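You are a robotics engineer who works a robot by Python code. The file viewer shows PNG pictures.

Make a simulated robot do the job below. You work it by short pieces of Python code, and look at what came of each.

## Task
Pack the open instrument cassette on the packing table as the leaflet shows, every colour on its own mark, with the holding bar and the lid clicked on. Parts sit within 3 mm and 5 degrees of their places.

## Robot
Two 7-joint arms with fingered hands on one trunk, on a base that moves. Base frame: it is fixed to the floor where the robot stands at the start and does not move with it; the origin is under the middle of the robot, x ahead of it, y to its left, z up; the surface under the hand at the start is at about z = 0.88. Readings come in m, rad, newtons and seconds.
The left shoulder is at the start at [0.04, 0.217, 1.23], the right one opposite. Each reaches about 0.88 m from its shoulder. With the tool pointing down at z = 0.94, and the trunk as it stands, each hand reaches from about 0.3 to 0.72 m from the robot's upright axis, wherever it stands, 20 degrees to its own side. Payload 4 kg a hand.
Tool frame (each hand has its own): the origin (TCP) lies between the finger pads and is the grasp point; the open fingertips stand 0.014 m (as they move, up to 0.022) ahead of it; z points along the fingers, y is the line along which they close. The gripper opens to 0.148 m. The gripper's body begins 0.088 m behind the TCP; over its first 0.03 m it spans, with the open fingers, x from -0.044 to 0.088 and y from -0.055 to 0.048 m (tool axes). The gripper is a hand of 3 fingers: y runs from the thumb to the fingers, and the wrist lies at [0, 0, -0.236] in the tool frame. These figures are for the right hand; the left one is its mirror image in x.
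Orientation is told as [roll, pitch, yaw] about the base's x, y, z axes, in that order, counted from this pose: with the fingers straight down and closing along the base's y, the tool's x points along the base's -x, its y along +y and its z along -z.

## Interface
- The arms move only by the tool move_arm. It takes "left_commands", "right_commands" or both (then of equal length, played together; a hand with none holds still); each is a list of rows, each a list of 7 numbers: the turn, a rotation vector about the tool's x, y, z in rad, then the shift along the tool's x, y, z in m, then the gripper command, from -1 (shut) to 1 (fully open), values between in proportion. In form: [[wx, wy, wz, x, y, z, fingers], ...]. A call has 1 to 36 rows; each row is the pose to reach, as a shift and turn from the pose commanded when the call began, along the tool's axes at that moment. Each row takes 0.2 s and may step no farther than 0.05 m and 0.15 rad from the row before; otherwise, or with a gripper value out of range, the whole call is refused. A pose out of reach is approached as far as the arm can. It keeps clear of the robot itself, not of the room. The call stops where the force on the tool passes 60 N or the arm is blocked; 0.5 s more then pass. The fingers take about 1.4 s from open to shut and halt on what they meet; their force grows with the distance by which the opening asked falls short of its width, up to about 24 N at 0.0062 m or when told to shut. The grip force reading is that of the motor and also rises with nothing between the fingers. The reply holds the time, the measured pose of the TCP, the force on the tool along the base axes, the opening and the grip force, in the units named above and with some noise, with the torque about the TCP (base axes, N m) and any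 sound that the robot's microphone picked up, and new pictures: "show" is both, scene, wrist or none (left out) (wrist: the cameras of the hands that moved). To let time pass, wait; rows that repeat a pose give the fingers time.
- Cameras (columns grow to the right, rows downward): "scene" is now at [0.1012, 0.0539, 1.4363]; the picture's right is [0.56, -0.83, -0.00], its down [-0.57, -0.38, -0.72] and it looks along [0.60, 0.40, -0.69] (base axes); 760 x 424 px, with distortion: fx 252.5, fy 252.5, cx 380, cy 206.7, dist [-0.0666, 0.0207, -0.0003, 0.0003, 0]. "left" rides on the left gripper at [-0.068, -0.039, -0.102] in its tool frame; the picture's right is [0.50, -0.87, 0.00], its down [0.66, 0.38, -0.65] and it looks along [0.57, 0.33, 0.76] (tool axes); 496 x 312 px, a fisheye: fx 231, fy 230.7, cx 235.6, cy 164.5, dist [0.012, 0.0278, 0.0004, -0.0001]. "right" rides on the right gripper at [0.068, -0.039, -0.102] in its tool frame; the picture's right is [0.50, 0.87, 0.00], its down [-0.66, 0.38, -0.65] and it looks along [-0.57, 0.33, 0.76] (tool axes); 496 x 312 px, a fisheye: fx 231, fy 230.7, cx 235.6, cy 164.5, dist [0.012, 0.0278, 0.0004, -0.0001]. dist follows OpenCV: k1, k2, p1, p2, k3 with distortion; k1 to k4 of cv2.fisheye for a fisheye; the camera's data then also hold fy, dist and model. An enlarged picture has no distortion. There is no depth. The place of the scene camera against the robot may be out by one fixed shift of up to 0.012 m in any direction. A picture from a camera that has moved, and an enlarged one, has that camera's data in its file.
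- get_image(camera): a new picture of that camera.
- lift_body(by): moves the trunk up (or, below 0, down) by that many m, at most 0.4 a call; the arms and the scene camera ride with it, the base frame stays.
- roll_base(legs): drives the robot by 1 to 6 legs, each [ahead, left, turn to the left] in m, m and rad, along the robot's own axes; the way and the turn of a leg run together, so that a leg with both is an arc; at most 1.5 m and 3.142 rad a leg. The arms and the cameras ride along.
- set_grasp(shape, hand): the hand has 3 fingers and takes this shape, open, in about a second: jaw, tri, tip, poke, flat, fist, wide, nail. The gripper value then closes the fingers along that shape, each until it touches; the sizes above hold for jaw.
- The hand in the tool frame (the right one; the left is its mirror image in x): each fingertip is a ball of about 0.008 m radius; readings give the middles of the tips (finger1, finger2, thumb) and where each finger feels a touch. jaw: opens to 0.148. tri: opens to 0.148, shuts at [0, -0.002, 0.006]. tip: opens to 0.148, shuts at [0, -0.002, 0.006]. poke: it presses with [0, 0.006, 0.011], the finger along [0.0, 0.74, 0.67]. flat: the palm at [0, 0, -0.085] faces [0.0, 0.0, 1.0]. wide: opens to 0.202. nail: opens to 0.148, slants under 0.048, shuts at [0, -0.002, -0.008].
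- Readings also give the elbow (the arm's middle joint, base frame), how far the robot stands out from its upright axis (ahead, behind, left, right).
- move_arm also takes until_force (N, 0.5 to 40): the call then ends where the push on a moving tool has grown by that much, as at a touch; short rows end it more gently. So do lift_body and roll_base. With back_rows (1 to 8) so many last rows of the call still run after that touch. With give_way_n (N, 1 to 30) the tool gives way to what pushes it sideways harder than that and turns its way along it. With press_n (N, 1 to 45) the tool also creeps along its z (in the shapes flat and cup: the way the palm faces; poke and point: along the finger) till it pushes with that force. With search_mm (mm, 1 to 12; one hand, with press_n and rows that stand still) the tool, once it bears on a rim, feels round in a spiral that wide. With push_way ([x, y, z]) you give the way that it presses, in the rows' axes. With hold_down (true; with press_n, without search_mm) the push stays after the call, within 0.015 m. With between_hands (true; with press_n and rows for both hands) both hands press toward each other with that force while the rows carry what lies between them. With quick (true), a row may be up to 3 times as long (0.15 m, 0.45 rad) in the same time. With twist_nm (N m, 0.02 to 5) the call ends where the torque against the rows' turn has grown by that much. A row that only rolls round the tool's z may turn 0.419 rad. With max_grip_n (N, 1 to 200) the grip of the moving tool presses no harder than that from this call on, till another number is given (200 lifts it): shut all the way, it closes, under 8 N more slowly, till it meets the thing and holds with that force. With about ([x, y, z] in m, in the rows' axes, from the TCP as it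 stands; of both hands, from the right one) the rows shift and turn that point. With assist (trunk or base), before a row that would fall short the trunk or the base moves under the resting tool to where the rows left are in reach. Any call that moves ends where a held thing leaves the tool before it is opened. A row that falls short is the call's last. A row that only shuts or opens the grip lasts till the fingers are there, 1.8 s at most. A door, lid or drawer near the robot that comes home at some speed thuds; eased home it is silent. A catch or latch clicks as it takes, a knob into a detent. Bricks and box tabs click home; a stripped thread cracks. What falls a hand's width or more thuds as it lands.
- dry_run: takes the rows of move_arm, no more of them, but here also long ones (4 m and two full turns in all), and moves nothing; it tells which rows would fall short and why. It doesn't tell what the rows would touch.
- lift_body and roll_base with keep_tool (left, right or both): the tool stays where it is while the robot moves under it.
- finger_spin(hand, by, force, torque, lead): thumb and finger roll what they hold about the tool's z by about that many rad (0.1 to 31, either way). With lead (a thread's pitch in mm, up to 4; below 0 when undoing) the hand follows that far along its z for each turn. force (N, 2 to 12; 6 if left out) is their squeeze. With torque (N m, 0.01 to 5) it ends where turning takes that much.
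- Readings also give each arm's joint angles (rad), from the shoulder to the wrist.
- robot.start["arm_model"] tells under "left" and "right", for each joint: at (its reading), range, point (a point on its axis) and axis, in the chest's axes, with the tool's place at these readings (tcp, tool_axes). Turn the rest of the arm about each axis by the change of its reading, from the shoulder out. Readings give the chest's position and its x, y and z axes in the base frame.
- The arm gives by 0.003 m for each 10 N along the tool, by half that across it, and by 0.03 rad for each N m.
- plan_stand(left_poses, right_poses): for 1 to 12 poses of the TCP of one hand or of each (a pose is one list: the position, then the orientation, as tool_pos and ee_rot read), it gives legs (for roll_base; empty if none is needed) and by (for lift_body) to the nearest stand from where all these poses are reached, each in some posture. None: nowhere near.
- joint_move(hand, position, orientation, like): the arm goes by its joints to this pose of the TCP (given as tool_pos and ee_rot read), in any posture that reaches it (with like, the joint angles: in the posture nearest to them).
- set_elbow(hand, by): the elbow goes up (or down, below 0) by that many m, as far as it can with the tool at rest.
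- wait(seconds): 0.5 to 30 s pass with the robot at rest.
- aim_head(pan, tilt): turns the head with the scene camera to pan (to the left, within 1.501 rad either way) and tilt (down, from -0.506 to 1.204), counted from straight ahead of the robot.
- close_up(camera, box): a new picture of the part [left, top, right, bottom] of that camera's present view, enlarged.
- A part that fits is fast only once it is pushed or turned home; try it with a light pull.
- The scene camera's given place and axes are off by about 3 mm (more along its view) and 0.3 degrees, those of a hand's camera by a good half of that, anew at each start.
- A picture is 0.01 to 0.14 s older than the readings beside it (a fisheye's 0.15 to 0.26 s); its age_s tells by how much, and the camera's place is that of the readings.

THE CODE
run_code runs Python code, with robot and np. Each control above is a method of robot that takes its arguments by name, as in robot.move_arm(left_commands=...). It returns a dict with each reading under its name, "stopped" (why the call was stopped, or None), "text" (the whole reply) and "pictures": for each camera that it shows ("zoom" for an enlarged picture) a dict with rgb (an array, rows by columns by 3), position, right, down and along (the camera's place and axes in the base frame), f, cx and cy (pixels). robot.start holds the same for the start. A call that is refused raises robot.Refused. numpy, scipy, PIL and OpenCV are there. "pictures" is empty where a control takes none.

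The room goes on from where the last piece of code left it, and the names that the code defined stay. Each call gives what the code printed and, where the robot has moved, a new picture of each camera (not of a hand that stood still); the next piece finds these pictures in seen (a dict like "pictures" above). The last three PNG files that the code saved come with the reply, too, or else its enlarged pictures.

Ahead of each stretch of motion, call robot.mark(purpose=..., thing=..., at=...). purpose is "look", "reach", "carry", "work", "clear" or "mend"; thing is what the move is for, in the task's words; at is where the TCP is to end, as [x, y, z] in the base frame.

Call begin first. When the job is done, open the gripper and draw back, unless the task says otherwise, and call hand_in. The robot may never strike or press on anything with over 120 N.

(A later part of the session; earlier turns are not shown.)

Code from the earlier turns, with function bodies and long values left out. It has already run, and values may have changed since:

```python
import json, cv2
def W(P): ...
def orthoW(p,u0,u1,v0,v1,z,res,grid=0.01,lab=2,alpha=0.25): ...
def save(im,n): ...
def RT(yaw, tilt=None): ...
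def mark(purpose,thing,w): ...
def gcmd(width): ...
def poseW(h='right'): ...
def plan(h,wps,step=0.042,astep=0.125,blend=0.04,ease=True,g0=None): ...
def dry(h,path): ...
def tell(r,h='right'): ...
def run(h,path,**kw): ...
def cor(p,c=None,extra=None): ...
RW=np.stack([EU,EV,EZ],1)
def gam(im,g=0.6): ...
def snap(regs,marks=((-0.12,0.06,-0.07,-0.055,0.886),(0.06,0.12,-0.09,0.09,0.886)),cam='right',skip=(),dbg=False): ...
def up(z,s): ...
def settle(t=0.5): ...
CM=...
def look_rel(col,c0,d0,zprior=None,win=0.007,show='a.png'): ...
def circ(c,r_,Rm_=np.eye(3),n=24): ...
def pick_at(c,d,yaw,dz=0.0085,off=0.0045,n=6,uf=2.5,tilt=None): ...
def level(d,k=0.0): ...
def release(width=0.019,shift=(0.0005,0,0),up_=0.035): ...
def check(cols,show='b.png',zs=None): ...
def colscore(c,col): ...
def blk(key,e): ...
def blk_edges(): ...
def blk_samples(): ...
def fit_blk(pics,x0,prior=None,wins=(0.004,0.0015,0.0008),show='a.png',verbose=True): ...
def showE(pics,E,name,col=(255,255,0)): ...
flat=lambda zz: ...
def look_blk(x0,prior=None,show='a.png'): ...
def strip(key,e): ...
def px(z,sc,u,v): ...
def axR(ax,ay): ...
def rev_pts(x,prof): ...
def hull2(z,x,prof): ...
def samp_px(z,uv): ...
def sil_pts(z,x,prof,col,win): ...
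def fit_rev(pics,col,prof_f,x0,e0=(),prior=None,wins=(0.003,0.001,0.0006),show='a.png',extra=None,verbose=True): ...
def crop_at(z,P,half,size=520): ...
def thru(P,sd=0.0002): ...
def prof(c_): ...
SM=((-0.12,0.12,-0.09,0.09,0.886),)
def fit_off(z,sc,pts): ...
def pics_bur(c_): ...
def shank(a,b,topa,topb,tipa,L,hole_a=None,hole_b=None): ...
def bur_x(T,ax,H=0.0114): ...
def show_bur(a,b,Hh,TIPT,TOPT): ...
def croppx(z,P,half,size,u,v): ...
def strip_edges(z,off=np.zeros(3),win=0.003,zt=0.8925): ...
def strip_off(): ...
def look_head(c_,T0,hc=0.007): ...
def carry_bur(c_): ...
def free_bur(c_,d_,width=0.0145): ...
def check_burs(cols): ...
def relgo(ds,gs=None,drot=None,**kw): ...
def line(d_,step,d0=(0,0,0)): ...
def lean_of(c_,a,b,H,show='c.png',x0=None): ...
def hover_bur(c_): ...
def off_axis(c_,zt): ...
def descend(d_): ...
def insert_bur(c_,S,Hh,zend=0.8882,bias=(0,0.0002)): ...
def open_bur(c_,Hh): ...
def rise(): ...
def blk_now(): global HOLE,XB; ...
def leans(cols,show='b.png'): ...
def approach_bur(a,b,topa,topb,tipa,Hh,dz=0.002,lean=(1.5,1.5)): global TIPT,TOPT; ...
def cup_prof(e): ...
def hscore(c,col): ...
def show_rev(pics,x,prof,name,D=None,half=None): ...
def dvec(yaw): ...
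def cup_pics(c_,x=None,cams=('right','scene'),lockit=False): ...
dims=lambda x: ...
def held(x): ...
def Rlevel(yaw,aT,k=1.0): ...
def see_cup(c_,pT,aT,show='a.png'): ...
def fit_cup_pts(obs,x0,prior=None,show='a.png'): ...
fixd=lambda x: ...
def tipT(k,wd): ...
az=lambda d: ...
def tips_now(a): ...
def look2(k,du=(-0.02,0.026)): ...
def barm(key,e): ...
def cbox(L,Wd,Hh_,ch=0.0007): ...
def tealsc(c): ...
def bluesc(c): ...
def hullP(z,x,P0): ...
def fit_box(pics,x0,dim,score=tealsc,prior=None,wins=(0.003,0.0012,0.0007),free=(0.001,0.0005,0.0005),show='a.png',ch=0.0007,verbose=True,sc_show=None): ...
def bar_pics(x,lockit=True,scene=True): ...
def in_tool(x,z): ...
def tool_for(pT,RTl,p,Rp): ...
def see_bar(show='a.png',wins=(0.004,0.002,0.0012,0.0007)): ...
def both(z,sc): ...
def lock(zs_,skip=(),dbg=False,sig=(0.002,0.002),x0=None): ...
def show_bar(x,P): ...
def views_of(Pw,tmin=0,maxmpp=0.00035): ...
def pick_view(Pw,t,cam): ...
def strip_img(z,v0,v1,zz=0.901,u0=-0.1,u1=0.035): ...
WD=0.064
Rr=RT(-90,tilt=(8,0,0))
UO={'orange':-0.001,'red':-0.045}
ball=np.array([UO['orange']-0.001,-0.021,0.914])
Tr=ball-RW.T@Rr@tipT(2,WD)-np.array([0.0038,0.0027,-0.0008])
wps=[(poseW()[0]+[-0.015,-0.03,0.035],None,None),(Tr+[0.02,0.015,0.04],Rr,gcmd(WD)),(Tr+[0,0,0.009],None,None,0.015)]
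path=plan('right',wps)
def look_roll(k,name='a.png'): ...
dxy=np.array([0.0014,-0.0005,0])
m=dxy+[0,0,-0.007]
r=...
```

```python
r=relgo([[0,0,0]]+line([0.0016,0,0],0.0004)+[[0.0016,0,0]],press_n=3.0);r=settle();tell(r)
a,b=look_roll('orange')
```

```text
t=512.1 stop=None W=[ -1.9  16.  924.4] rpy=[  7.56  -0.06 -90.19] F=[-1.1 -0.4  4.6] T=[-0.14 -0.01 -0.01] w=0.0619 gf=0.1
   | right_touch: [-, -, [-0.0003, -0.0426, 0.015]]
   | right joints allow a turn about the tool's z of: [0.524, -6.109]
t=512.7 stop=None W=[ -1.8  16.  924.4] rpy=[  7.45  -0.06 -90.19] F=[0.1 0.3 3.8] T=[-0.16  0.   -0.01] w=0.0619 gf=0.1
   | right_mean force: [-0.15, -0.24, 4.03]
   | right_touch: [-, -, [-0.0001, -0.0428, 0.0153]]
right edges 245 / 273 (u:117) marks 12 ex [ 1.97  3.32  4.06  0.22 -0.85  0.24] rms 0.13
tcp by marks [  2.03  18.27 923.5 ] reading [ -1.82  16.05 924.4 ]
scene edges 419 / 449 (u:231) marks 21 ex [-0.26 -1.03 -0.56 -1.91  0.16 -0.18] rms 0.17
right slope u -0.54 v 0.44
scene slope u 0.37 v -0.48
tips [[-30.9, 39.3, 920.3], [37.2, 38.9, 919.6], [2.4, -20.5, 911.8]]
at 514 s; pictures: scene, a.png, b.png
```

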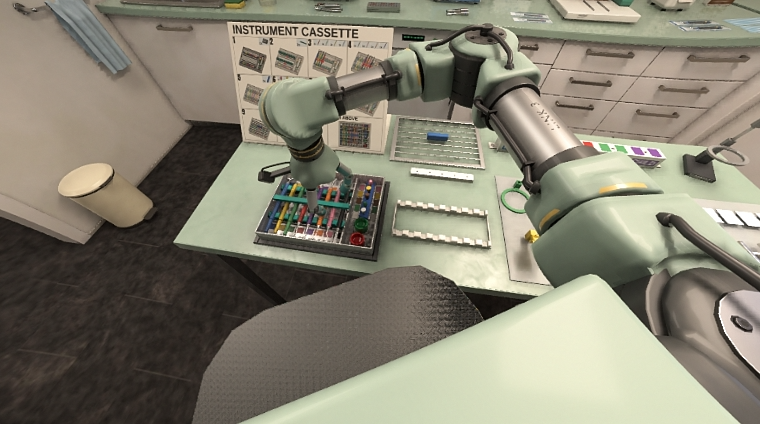

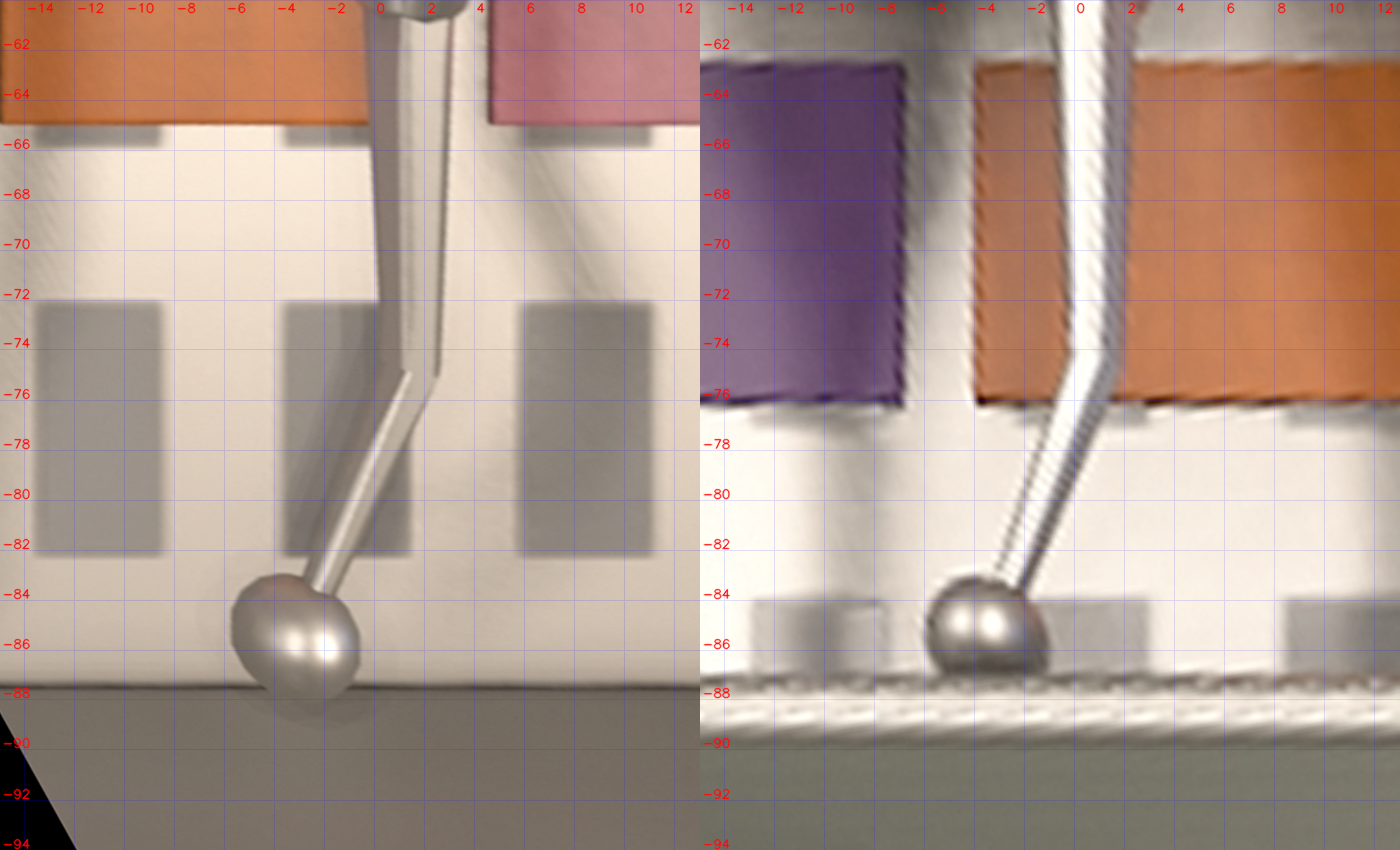

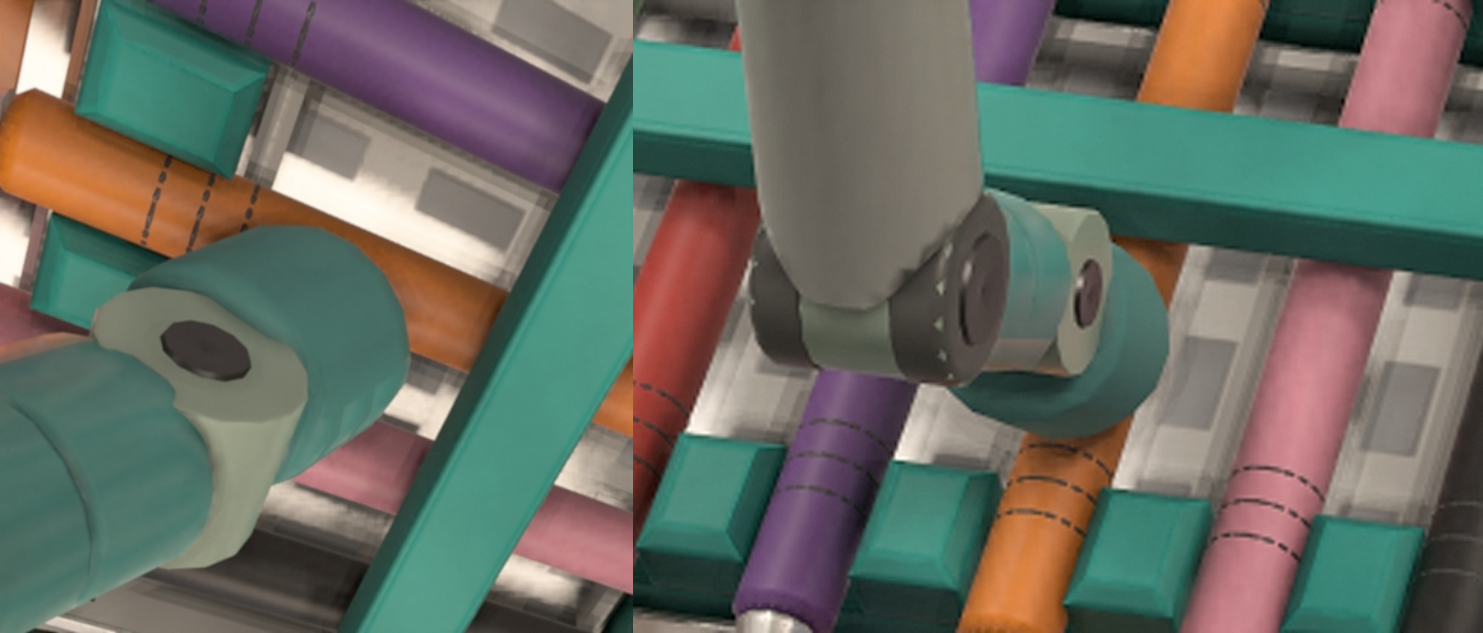

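```python
import inspect
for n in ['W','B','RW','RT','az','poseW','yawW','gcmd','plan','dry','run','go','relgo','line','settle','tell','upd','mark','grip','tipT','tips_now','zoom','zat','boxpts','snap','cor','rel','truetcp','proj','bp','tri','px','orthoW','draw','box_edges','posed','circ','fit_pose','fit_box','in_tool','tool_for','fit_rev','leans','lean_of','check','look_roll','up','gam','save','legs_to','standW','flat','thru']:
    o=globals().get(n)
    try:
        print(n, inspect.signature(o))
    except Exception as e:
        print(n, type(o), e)
print(poseW() if True else None)
```

```text
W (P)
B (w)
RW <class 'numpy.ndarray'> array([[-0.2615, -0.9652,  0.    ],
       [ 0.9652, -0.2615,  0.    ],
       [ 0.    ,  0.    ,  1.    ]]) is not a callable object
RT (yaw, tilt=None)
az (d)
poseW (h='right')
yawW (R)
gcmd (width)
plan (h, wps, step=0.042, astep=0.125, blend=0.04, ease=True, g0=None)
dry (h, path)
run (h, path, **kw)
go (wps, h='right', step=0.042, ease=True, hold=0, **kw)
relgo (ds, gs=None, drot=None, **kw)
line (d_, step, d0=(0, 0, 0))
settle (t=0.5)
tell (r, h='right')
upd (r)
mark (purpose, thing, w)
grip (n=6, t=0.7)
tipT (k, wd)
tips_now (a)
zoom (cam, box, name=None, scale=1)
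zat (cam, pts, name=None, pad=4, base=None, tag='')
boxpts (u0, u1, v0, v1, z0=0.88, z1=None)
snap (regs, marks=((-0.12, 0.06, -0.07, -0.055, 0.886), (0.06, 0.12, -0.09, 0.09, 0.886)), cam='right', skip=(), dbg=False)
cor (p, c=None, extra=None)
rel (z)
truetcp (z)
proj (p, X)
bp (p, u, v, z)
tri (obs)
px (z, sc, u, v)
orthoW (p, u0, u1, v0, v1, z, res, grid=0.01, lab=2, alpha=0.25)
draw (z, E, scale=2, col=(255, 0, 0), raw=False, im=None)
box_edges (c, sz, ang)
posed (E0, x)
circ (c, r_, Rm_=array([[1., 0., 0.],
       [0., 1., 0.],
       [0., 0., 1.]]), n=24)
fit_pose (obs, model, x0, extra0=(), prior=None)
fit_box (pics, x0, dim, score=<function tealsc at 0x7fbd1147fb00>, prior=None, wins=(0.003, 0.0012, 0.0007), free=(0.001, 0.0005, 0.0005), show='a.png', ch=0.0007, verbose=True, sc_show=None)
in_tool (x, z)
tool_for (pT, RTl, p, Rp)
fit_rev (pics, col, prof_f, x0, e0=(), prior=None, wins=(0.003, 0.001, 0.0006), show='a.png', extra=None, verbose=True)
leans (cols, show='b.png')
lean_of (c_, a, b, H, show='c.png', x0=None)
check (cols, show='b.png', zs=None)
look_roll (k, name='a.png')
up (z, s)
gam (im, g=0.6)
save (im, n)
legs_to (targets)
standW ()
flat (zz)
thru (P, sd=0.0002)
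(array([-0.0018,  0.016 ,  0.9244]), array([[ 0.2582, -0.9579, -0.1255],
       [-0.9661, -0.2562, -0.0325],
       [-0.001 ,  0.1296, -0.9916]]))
at 514 s; pictures: none, as the robot has not moved
```

```python
w0=poseW()[0]
mark('clear','orange instrument',w0+[0,0,0.008])
r=relgo([(0,0,0.003),(0,0,0.008)])
settle(0.5)
a,b=look_roll('orange')
```

```text
t=514.8 stop=None W=[ -1.3  16.4 930.6] rpy=[  7.79   0.   -90.19] F=[-0.1  1.2  0.3] T=[ 0.04 -0.02  0.  ] w=0.0626 gf=0.2
   | right joints allow a turn about the tool's z of: [1.047, -6.109]
right edges 264 / 284 (u:130) marks 14 ex [ 0.91  3.56  2.81  8.9  -2.31 -0.42] rms 0.14
tcp by marks [  3.12  18.96 929.77] reading [ -1.22  16.71 930.6 ]
scene edges 419 / 454 (u:229) marks 21 ex [-0.17 -0.9  -0.44 -1.69  0.15 -0.16] rms 0.17
right slope u -0.50 v 0.43
scene slope u 0.37 v -0.48
tips [[-30.8, 40.0, 927.0], [37.3, 39.7, 926.0], [2.5, -19.8, 918.4]]
at 515 s; pictures: scene, right, a.png, b.png
```

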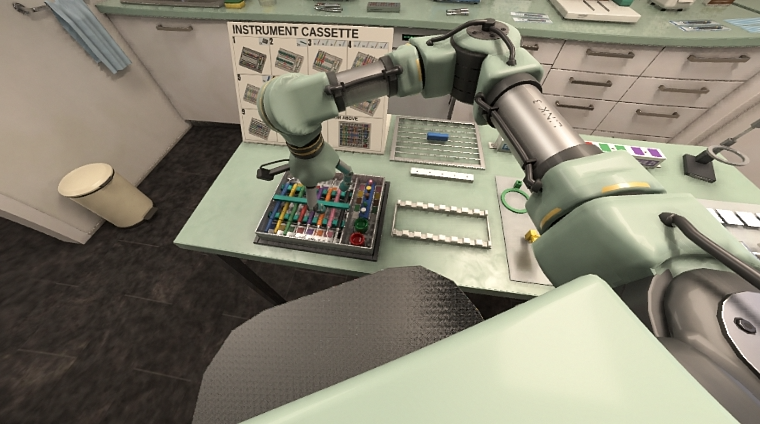

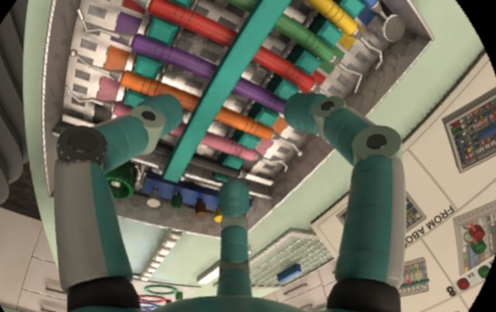

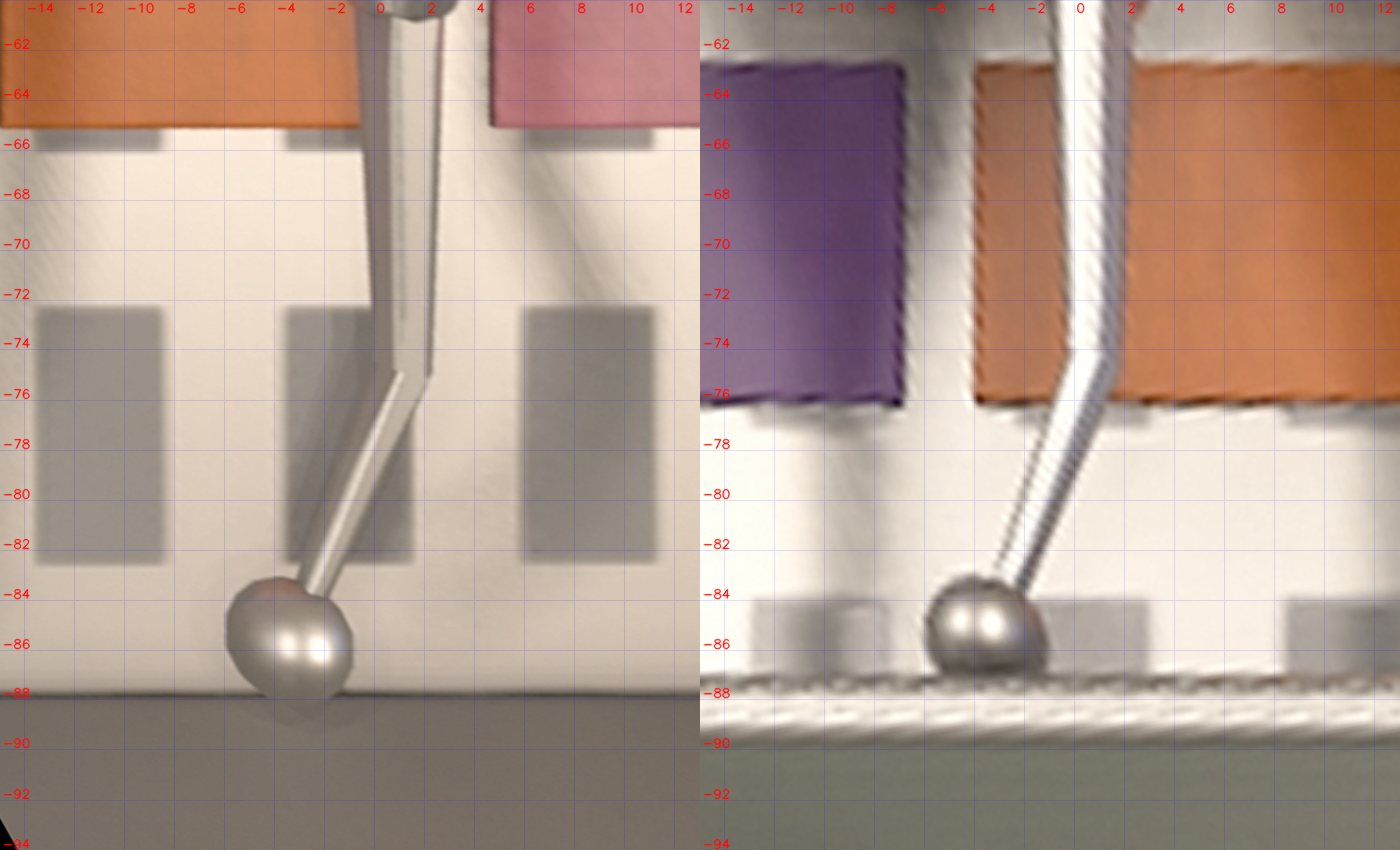

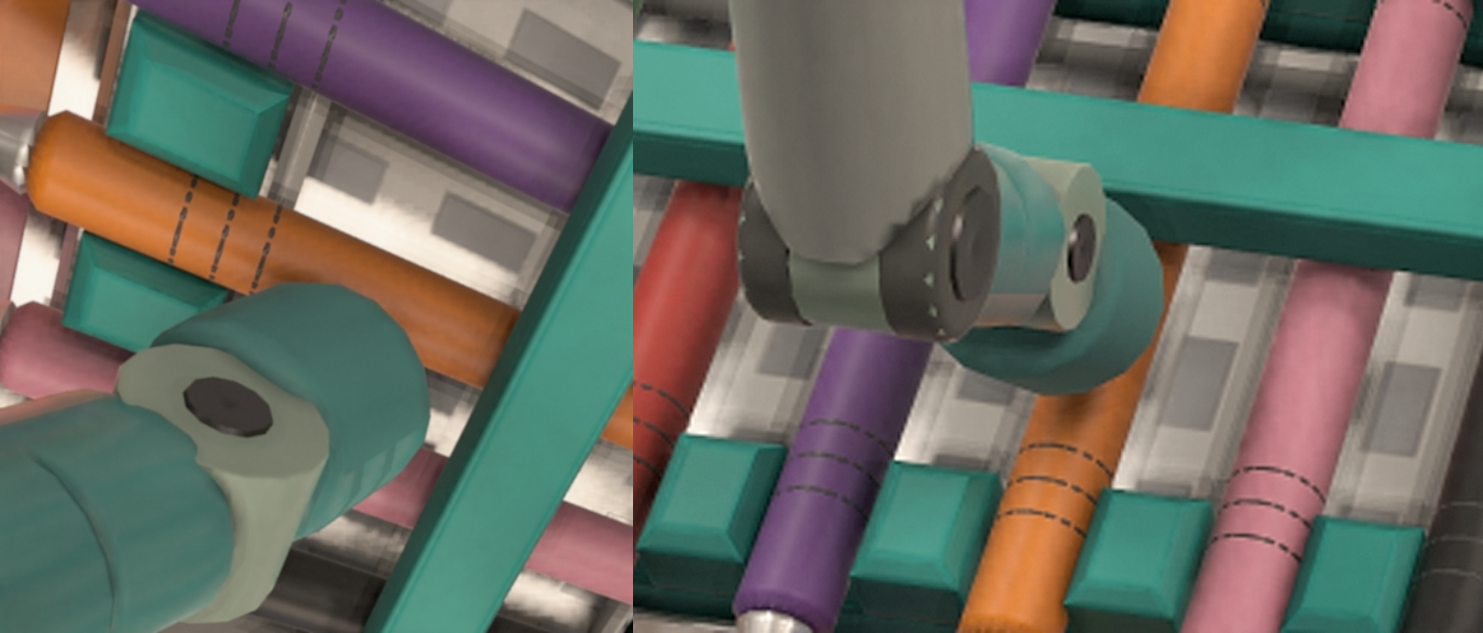

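```python
w0=poseW()[0]
mark('mend','red instrument',w0+[-0.048,-0.001,-0.006])
r=relgo([(-0.006,0,0.001),(-0.024,-0.0005,0.001),(-0.042,-0.001,0.0),(-0.048,-0.001,-0.002)])
settle(0.5)
a,b=look_roll('red')
```

```text
t=516.8 stop=None W=[-49.   14.1 928.5] rpy=[  7.79   0.   -90.19] F=[ 0.1 -0.3  0.1] T=[-0.01 -0.01  0.01] w=0.0626 gf=0.0
   | right joints allow a turn about the tool's z of: [1.047, -5.934]
right edges 119 / 149 (u:65) marks 11 ex [ 0.74  7.76  4.81 29.75  2.8   9.2 ] rms 0.16
tcp by marks [-44.27  17.07 927.51] reading [-48.92  13.89 928.3 ]
scene edges 409 / 448 (u:223) marks 22 ex [-0.25 -1.84 -0.71 -3.27  0.24 -0.58] rms 0.18
right slope u -0.51 v 0.41
scene slope u 0.46 v -0.48
tips [[-78.1, 38.2, 925.5], [-10.1, 37.7, 922.9], [-45.3, -21.7, 916.2]]
at 517 s; pictures: scene, right, a.png, b.png
```

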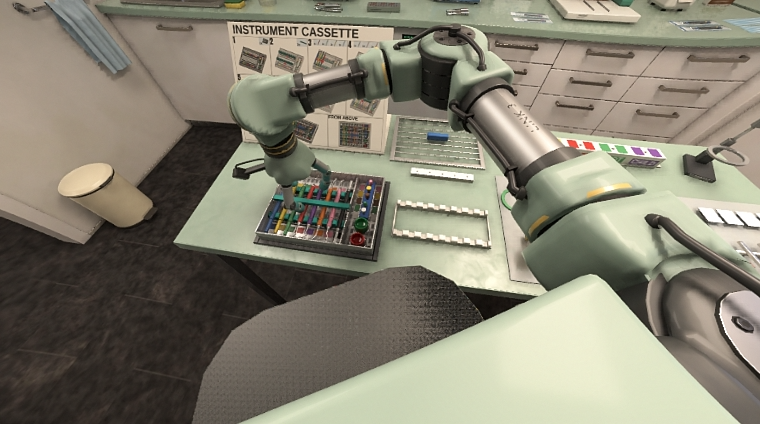

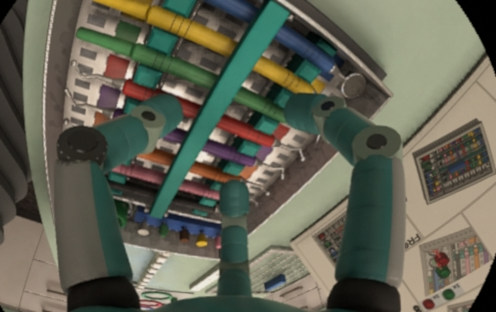

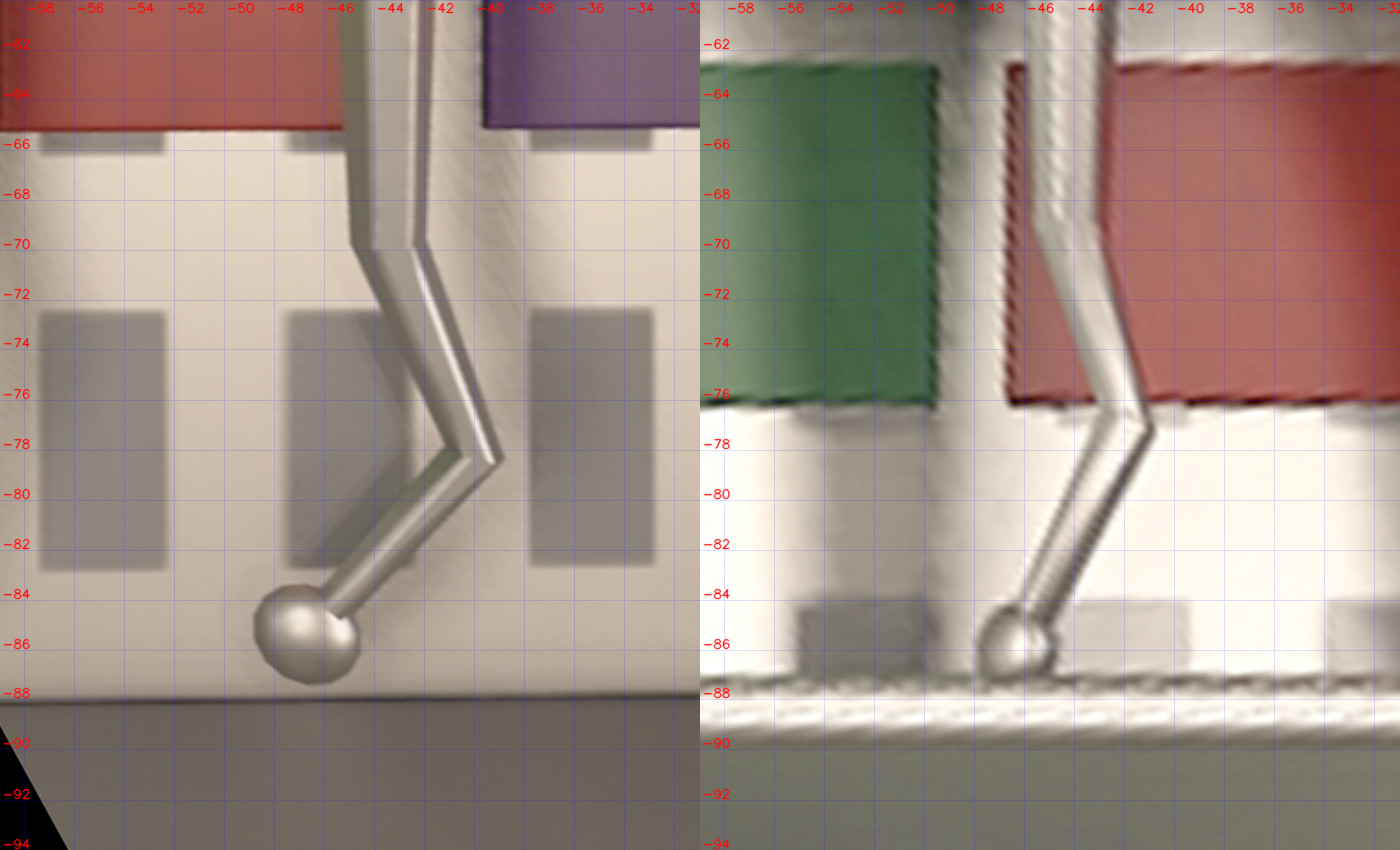

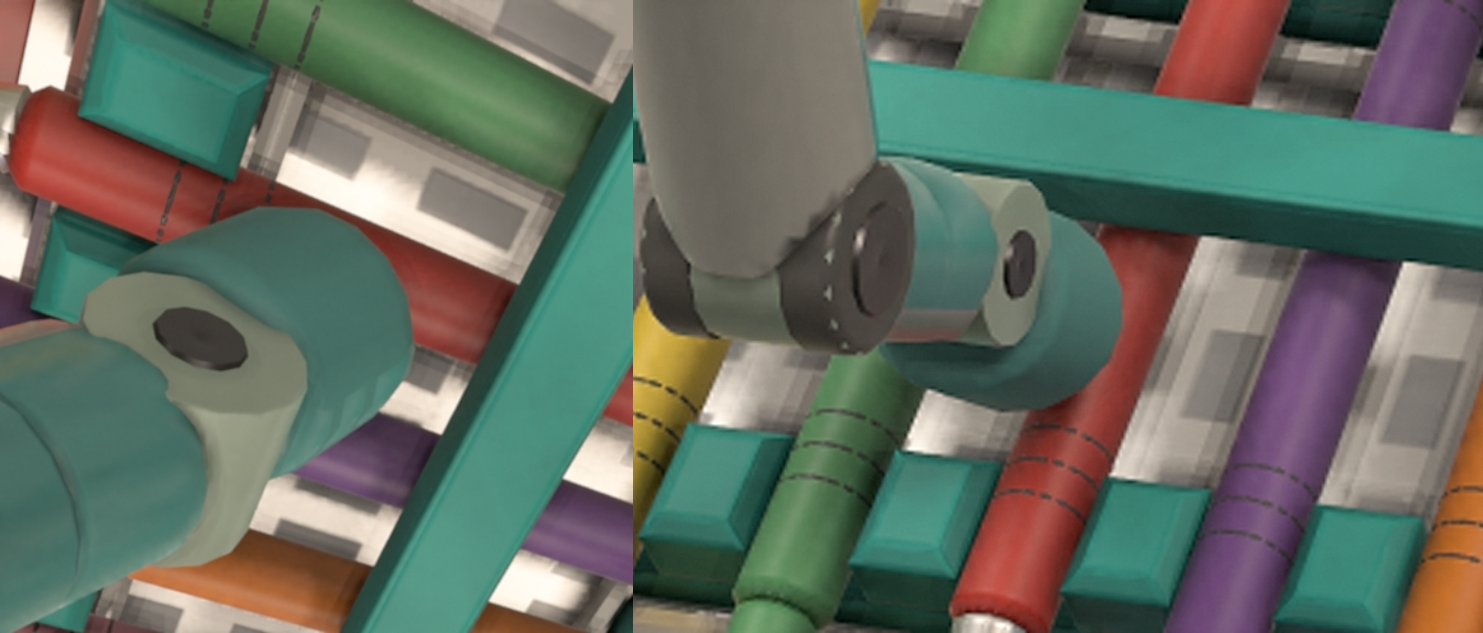

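```python
w0=poseW()[0]
mark('mend','red instrument',w0+[0.003,0,-0.005])
r=relgo(line((0,0,-0.008),0.001),until_force=2)
if r['stopped']:
    r=relgo(line((0.003,0,0),0.0005),press_n=3,push_way=[float(x) for x in poseW()[1].T@RW@np.array([0,0,-1.])])
settle(0.5)
a,b=look_roll('red')
```

```text
t=519.5 stop=stopped in row 8 (right hand): the force on the tool changed by as much as was asked; the commanded pose now lies on the row's line, as far along as the tool got W=[-50.3  14.1 924.3] rpy=[  7.68  -0.11 -90.02] F=[0.4 0.7 1.7] T=[-0.09 -0.03  0.03] w=0.0619 gf=0.0
   | right_touch: [-, -, [-0.003, -0.043, 0.0149]]
   | right joints allow a turn about the tool's z of: [1.047, -5.934]
   | stopped in row 8 (right hand): the force on the tool changed by as much as was asked; the commanded pose now lies on the row's line, as far along as the tool got
t=521.1 stop=None W=[-48.7  14.7 924.1] rpy=[  7.68   0.   -90.14] F=[-0.7  0.2  2.5] T=[-0.1  -0.   -0.02] w=0.0626 gf=0.0
   | right_touch: [-, -, [-0.0011, -0.0432, 0.0152]]
   | right joints allow a turn about the tool's z of: [1.047, -5.934]
right edges 113 / 142 (u:61) marks 11 ex [ 0.36  6.88  4.1  31.54  1.75 11.68] rms 0.16
tcp by marks [-41.59  17.43 923.63] reading [-48.49  14.71 924.1 ]
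scene edges 411 / 447 (u:225) marks 21 ex [-0.03 -1.56 -0.66 -2.79 -0.07 -0.45] rms 0.18
right slope u -0.50 v 0.43
scene slope u 0.46 v -0.48
tips [[-75.4, 38.6, 921.7], [-7.4, 38.0, 918.9], [-42.7, -21.4, 912.5]]
at 522 s; pictures: scene, right, a.png, b.png
```

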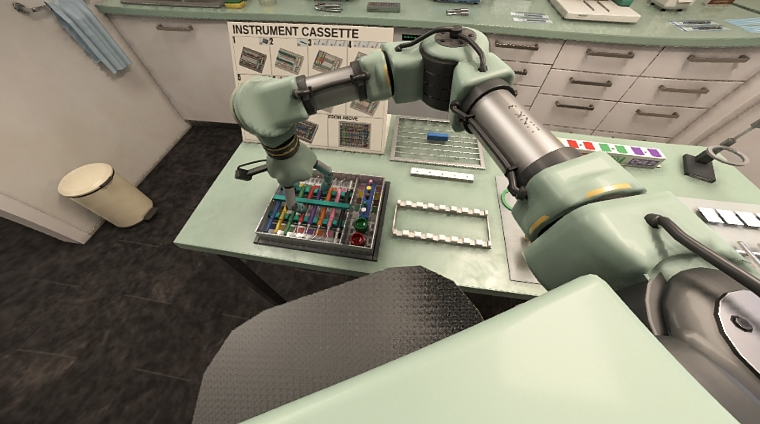

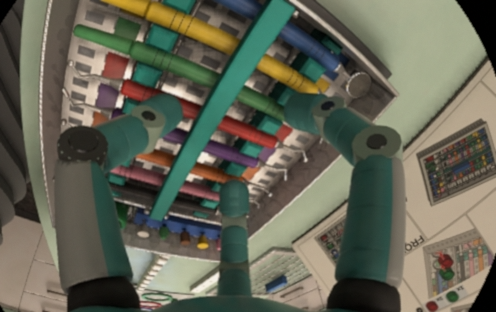

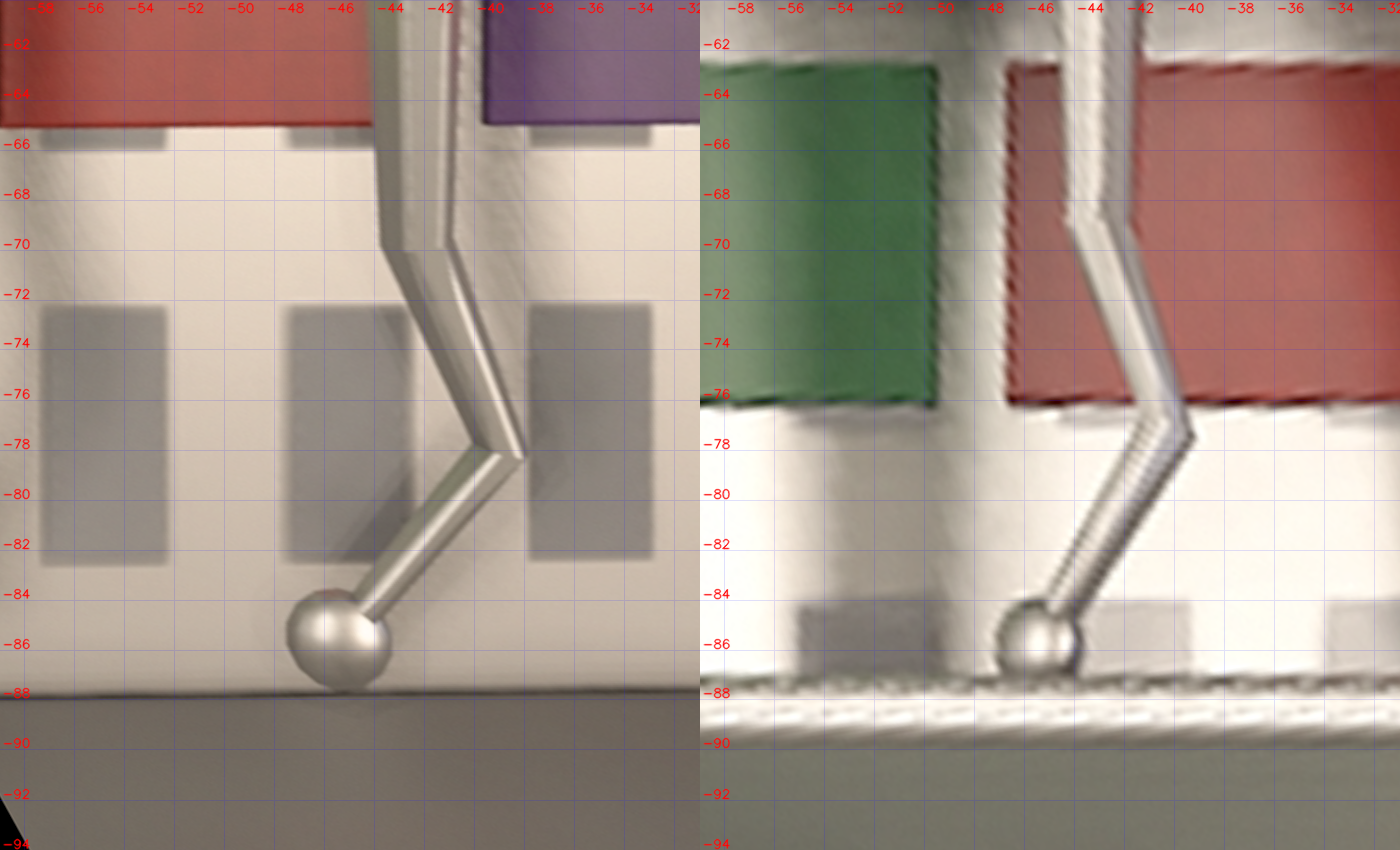

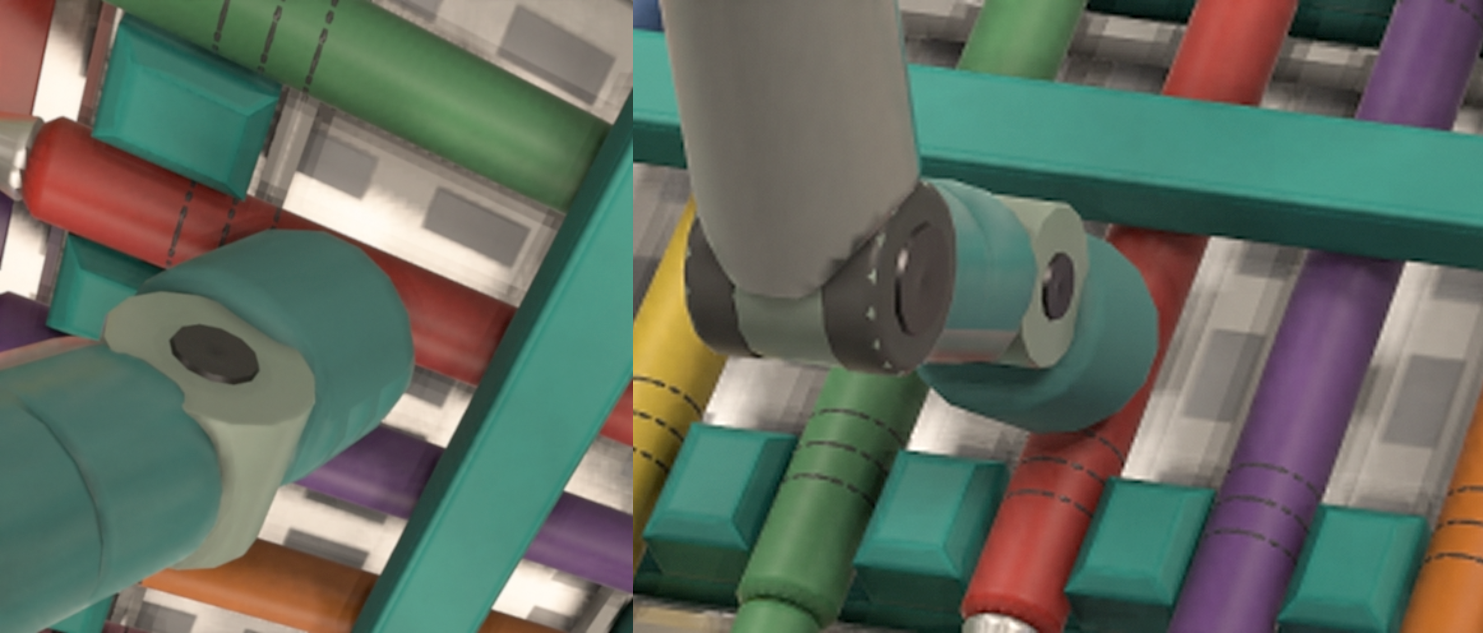

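```python
r=relgo(line((0.002,0,0),0.0005),press_n=3,push_way=[float(x) for x in poseW()[1].T@RW@np.array([0,0,-1.])])
settle(0.5)
a,b=look_roll('red')
```

```text
t=522.8 stop=None W=[-44.1  15.2 924.5] rpy=[  7.56   0.   -90.14] F=[-0.5 -0.4  3.5] T=[-0.14  0.02 -0.03] w=0.0626 gf=0.1
   | right_touch: [-, -, [0.0011, -0.0425, 0.014]]
   | right joints allow a turn about the tool's z of: [1.047, -5.934]
right edges 108 / 139 (u:46) marks 10 ex [-2.1   2.09  5.57  0.12 20.39 15.97] rms 0.17
tcp by marks [-40.07  15.36 922.35] reading [-43.8  15.2 924.5]
scene edges 397 / 437 (u:227) marks 21 ex [ 0.02 -1.95 -0.65 -3.4  -0.16 -0.51] rms 0.18
right slope u -0.52 v 0.40
scene slope u 0.46 v -0.48
tips [[-74.0, 36.3, 920.4], [-5.9, 36.2, 918.9], [-40.7, -23.1, 910.0]]
at 523 s; pictures: scene, a.png, b.png
```

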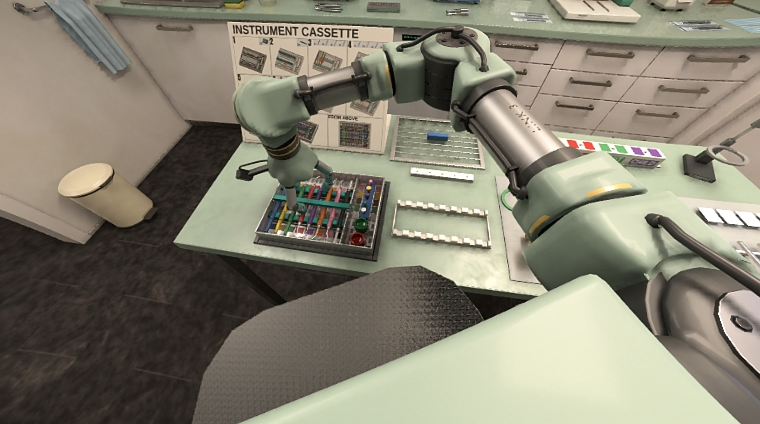

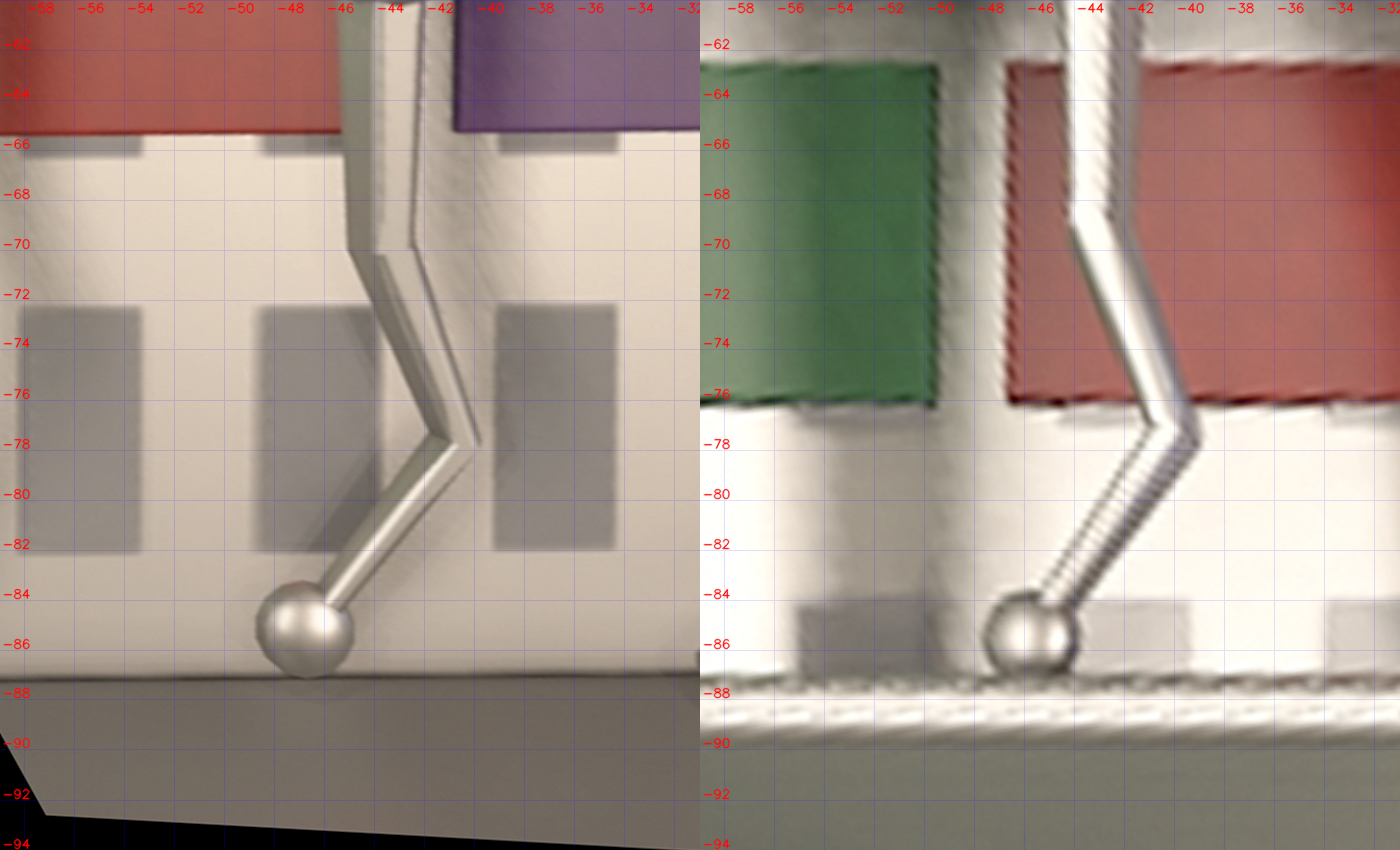

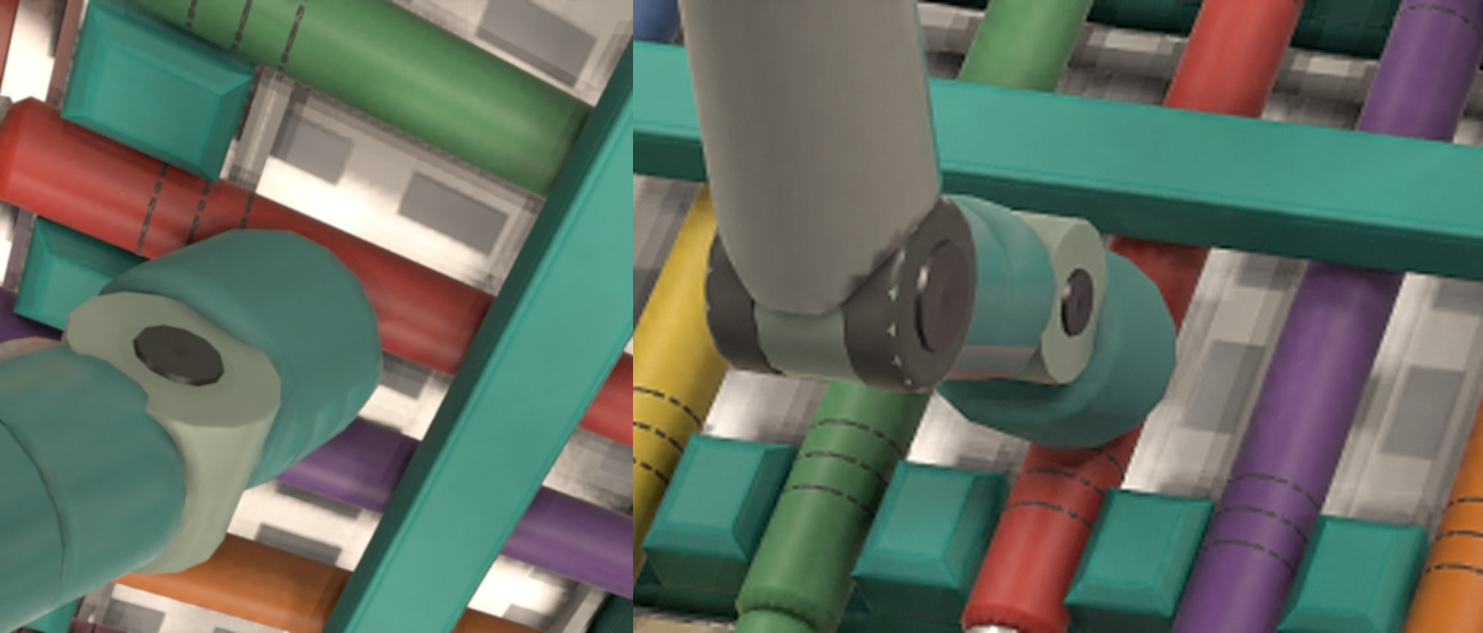

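```python
w0=poseW()[0]
mark('clear','red instrument',w0+[0,0,0.022])
r=relgo([(0,0,0.003),(0,0,0.011),(0.003,0,0.022)])
settle(0.5)
a,b=look_roll('red')
```

```text
t=524.5 stop=None W=[-41.   16.1 943.4] rpy=[  7.73   0.   -90.08] F=[0.1 0.3 0. ] T=[-0.03  0.04 -0.01] w=0.0620 gf=0.1
   | right joints allow a turn about the tool's z of: [1.047, -6.109]
right edges 191 / 221 (u:97) marks 13 ex [ 0.43  2.22  3.69  0.25  0.39 -0.05] rms 0.13
tcp by marks [-37.72  17.86 943.55] reading [-41.16  16.14 943.3 ]
scene edges 432 / 467 (u:240) marks 23 ex [ 0.34 -1.67 -0.74 -3.03 -0.71 -0.43] rms 0.18
right slope u -0.43 v 0.37
scene slope u 0.46 v -0.48
tips [[-71.6, 38.9, 940.8], [-3.5, 38.6, 940.1], [-38.3, -20.8, 931.9]]
at 525 s; pictures: scene, right, a.png, b.png
```

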